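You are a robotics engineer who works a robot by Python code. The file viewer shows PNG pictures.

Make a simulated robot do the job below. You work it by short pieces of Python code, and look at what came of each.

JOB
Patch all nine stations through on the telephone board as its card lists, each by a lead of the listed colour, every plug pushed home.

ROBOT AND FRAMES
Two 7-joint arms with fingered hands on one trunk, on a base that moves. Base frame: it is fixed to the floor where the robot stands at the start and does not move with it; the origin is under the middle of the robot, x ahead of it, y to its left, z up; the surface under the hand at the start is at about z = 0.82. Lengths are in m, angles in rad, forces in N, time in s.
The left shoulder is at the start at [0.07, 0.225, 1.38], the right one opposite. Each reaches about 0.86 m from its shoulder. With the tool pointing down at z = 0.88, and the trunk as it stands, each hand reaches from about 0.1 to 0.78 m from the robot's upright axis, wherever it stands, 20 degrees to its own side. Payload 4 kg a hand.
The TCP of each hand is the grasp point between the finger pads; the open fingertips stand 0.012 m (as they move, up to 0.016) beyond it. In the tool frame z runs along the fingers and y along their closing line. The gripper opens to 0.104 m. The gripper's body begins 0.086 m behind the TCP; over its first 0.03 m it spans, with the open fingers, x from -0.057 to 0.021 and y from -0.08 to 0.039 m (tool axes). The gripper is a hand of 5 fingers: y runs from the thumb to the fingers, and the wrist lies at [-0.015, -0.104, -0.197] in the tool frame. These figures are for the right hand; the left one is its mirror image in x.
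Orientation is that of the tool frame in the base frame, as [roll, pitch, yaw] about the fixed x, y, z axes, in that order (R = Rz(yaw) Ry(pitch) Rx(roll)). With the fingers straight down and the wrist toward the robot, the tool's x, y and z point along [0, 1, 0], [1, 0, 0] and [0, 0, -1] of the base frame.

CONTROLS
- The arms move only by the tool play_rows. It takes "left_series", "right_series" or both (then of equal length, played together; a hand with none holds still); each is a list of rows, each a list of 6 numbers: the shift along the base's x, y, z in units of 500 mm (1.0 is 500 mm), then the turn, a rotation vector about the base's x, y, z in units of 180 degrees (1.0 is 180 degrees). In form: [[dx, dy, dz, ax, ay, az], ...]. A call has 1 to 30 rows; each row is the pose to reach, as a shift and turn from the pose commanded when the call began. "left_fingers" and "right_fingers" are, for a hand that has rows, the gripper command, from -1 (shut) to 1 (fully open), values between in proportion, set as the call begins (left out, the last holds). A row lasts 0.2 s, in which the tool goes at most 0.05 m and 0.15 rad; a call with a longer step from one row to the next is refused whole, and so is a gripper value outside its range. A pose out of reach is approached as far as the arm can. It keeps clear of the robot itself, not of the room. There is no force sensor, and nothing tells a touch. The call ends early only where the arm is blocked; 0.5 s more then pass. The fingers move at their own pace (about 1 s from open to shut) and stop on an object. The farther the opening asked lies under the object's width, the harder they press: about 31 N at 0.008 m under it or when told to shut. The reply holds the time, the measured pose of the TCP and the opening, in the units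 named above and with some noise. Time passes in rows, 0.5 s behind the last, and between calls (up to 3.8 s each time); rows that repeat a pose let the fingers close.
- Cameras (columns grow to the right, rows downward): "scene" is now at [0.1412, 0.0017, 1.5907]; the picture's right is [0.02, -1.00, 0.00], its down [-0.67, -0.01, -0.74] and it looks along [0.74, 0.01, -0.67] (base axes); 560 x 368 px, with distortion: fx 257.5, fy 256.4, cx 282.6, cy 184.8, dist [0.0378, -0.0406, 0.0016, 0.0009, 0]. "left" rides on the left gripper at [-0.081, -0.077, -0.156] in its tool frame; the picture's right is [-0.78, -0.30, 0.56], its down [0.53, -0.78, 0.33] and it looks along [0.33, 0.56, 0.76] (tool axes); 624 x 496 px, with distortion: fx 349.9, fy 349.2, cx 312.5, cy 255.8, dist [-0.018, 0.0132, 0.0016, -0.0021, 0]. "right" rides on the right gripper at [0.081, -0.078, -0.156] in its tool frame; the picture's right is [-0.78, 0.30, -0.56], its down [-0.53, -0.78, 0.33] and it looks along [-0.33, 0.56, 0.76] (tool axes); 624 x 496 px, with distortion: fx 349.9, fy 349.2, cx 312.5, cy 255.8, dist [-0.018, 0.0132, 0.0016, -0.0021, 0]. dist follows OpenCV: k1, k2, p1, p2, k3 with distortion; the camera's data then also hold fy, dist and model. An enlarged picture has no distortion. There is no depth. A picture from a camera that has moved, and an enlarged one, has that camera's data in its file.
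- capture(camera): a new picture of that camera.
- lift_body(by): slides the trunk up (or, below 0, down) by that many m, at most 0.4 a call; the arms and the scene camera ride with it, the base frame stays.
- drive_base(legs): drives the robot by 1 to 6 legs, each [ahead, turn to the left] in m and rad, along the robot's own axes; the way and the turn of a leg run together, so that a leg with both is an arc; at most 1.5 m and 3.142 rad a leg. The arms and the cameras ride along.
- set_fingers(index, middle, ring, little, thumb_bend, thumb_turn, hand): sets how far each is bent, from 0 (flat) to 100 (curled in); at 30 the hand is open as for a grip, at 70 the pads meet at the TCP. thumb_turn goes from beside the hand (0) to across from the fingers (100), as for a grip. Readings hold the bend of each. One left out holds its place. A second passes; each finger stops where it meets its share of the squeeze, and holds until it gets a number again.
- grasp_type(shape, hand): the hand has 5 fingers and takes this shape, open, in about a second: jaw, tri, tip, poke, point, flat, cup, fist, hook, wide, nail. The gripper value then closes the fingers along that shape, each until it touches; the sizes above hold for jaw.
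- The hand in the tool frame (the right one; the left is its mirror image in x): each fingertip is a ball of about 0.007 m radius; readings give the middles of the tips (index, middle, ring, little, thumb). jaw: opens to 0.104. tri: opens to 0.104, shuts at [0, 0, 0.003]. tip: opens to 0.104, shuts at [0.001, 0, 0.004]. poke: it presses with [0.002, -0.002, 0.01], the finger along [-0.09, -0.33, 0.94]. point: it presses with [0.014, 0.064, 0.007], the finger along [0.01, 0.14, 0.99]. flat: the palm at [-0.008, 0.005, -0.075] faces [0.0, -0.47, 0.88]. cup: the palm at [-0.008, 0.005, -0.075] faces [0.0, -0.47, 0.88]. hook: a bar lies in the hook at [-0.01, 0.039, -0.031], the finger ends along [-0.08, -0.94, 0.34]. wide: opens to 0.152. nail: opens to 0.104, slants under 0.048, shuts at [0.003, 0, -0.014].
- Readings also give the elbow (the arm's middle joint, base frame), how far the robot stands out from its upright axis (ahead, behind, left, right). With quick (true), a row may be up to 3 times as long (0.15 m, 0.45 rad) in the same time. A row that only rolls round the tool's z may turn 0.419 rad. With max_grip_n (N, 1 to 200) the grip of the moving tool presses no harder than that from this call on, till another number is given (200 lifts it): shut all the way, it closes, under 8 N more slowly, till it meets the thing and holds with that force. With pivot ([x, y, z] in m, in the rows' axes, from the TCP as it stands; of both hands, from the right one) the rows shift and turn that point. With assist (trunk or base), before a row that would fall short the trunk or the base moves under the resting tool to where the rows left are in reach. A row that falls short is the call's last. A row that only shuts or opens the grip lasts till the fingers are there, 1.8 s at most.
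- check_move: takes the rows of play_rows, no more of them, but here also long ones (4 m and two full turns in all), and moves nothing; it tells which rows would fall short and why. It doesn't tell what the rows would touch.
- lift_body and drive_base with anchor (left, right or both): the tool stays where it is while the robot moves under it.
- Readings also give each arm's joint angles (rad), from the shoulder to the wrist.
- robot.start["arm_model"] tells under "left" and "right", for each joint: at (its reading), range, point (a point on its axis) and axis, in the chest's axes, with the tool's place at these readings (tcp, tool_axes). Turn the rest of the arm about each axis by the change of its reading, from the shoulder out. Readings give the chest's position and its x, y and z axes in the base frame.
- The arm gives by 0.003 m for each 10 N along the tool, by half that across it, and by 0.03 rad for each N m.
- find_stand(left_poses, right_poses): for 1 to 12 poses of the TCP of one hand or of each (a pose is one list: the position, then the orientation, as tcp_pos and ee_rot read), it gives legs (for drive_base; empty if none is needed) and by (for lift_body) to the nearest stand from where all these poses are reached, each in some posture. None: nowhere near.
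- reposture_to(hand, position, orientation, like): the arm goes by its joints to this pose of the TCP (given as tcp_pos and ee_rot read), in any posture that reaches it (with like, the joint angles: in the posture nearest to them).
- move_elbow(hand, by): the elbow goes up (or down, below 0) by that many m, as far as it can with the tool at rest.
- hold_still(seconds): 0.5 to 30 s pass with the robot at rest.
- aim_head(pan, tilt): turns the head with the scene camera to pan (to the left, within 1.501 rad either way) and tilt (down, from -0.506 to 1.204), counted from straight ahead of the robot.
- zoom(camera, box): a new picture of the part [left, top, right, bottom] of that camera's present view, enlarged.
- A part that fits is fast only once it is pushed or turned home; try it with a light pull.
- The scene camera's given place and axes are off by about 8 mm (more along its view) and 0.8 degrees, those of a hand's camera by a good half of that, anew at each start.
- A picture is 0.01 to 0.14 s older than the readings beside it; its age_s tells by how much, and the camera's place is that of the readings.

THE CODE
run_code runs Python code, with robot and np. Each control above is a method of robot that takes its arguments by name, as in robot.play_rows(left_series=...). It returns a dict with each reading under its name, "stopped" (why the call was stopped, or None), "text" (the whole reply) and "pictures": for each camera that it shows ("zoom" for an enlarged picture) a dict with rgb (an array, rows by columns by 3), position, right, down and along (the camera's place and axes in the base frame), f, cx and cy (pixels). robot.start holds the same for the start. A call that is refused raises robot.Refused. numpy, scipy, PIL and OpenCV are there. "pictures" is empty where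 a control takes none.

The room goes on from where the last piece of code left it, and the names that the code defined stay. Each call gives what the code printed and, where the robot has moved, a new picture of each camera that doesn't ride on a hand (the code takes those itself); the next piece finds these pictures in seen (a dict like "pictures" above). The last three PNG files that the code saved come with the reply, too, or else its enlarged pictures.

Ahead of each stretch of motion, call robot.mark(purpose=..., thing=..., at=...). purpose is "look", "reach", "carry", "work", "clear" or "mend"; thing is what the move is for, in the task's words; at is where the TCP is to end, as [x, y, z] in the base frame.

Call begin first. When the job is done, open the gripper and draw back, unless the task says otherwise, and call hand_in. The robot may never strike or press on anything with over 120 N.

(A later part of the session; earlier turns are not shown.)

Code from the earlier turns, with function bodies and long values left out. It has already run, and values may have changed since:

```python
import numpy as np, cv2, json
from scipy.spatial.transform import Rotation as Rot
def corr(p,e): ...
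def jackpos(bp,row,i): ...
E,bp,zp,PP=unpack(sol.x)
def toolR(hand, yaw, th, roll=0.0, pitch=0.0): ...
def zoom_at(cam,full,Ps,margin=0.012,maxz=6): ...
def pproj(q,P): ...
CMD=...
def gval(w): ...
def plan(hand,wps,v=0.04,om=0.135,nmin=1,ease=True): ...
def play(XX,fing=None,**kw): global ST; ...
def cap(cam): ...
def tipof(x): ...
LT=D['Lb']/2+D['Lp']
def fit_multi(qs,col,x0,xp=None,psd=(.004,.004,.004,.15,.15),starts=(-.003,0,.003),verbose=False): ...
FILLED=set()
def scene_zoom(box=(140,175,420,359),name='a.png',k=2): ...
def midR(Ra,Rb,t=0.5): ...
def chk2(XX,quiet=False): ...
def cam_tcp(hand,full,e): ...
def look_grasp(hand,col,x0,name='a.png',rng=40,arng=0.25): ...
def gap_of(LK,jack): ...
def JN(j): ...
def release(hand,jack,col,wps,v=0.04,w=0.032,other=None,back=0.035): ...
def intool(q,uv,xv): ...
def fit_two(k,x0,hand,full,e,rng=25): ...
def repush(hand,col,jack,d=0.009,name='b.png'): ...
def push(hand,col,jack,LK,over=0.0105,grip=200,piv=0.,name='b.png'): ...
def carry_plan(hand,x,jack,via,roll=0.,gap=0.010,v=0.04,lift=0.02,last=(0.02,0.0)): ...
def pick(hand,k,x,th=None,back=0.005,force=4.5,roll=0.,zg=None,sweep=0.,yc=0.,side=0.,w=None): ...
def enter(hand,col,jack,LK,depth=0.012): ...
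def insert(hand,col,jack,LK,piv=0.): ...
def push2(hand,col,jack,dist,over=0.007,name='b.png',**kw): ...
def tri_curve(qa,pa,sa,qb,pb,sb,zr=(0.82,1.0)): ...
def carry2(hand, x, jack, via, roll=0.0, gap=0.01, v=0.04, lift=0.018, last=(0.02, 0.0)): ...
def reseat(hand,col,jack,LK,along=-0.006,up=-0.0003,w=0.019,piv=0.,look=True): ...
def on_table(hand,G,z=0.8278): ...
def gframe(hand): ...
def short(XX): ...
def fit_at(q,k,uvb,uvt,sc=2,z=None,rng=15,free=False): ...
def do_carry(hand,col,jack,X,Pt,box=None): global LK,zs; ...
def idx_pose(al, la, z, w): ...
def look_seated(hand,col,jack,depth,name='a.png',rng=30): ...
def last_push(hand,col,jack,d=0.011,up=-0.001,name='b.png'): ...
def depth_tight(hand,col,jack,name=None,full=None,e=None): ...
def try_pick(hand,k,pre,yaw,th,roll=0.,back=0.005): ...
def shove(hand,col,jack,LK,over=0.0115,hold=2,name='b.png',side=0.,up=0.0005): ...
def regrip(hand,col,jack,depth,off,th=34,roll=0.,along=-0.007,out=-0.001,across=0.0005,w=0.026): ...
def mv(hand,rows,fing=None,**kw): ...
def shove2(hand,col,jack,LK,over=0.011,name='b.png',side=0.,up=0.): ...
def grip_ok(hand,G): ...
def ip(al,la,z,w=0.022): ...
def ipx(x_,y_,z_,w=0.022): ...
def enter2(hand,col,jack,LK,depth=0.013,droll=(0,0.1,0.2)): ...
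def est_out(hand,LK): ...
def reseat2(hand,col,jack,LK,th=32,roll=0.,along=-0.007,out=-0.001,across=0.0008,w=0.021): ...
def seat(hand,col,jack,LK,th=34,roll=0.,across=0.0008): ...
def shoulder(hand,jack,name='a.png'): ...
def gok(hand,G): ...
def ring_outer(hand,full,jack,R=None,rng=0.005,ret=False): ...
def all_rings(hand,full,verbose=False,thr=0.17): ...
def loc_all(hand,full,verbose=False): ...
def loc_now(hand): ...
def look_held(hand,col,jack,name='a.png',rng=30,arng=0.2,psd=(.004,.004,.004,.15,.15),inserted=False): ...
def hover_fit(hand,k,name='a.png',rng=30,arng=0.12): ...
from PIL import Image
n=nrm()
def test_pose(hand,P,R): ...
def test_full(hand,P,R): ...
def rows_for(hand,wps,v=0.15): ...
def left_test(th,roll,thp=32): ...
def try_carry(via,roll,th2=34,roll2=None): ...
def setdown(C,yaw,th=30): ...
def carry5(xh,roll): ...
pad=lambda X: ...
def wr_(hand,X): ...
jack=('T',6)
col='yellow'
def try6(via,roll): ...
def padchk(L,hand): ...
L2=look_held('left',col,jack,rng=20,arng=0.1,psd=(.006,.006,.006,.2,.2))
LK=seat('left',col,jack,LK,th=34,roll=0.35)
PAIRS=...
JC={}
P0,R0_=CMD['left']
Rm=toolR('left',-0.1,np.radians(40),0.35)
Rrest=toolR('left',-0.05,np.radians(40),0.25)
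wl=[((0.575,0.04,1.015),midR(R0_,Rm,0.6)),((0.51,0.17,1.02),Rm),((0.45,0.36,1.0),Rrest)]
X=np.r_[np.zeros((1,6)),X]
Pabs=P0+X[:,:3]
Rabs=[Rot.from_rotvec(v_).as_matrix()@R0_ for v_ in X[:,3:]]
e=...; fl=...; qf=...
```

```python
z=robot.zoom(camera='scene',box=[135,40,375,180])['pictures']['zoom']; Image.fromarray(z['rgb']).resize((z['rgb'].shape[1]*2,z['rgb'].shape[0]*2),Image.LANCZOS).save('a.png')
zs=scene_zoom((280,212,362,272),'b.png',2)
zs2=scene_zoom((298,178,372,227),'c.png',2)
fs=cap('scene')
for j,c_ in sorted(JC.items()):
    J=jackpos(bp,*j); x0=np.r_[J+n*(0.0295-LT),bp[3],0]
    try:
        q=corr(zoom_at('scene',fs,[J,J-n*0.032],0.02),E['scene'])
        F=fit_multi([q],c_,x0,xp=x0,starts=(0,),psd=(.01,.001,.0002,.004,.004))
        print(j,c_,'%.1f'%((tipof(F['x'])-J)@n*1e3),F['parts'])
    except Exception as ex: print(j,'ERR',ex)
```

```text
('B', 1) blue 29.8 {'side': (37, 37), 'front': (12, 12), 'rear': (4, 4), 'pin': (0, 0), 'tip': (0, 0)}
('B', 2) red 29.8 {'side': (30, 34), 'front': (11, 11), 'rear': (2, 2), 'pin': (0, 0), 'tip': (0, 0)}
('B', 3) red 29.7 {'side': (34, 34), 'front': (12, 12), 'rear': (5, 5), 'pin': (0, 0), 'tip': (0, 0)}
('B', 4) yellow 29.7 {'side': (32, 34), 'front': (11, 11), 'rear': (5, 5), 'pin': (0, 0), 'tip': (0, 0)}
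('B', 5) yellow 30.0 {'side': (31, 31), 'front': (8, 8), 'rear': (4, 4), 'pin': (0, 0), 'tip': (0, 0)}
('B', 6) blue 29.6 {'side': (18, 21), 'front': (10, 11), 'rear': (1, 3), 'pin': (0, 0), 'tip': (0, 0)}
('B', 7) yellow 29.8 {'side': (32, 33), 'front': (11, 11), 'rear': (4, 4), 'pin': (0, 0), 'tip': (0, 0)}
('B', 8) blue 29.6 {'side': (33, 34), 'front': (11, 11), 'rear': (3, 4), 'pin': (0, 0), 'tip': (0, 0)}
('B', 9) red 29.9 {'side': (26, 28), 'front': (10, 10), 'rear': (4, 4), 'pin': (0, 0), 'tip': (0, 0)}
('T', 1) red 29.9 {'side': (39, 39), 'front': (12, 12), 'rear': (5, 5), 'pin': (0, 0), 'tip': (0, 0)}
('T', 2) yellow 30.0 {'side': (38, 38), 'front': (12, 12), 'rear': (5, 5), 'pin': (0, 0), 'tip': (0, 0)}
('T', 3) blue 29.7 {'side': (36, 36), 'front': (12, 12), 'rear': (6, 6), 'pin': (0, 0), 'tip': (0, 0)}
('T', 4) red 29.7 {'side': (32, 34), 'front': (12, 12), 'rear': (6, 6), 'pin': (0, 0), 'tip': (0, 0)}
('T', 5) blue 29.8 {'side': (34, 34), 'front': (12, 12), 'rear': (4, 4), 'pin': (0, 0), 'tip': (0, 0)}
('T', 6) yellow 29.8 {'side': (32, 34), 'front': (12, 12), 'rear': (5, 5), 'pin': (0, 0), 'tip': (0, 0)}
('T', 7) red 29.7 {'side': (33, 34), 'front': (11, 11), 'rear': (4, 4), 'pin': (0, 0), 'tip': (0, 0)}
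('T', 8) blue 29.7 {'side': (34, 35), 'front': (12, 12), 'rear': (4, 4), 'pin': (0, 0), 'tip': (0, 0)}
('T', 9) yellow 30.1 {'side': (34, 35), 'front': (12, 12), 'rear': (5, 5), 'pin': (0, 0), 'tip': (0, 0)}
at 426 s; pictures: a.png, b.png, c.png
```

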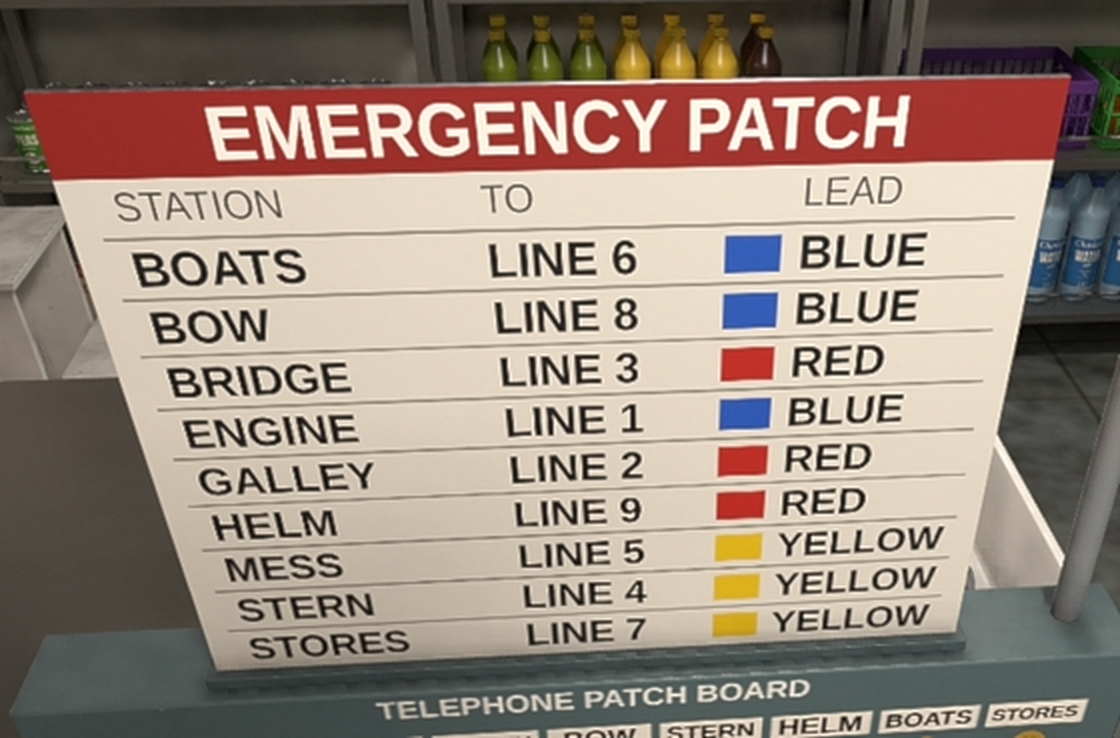

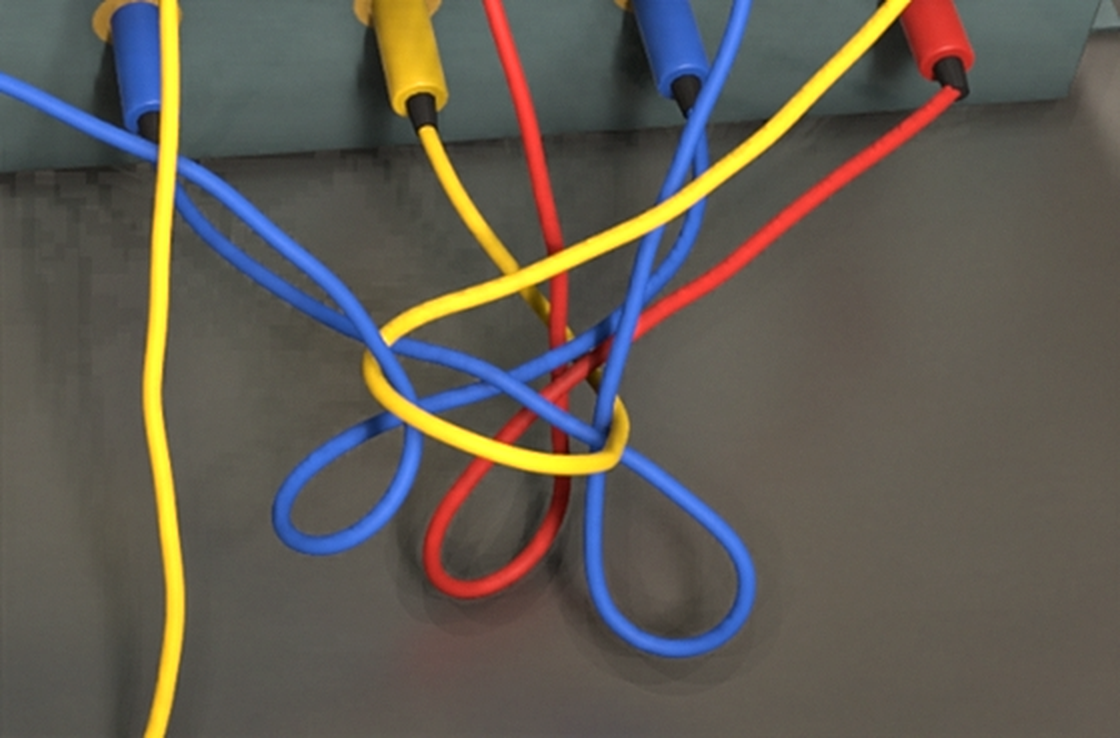

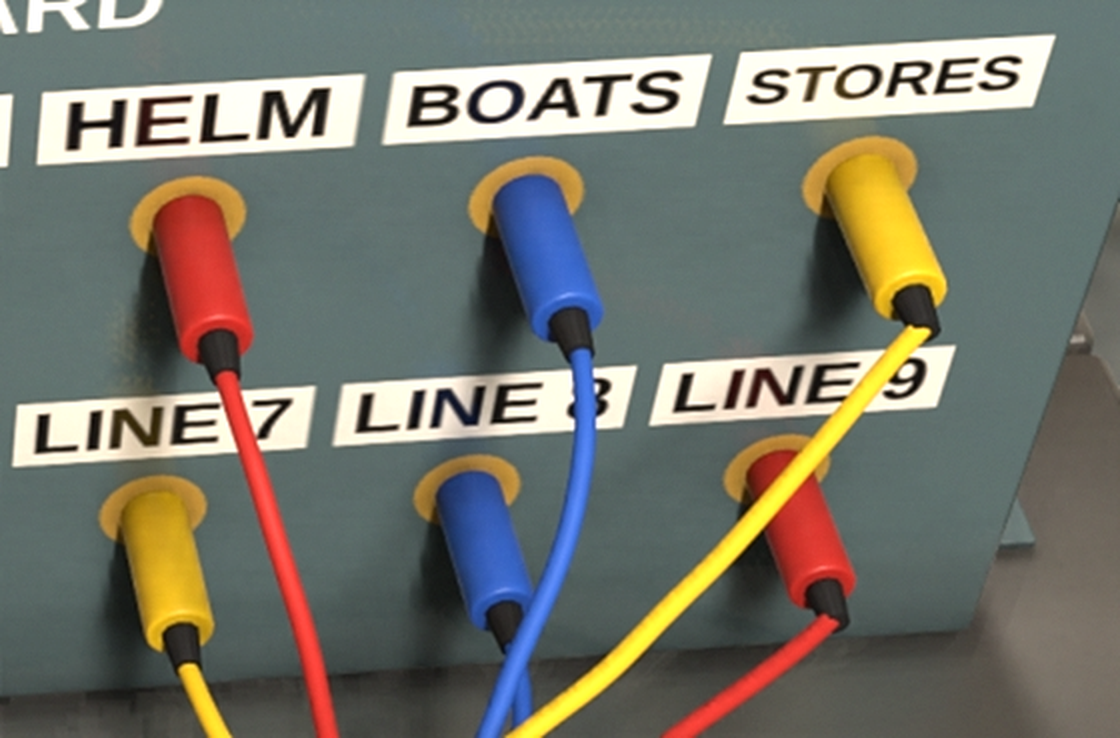

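Request:
hand_in()

```text
Handed in.
```

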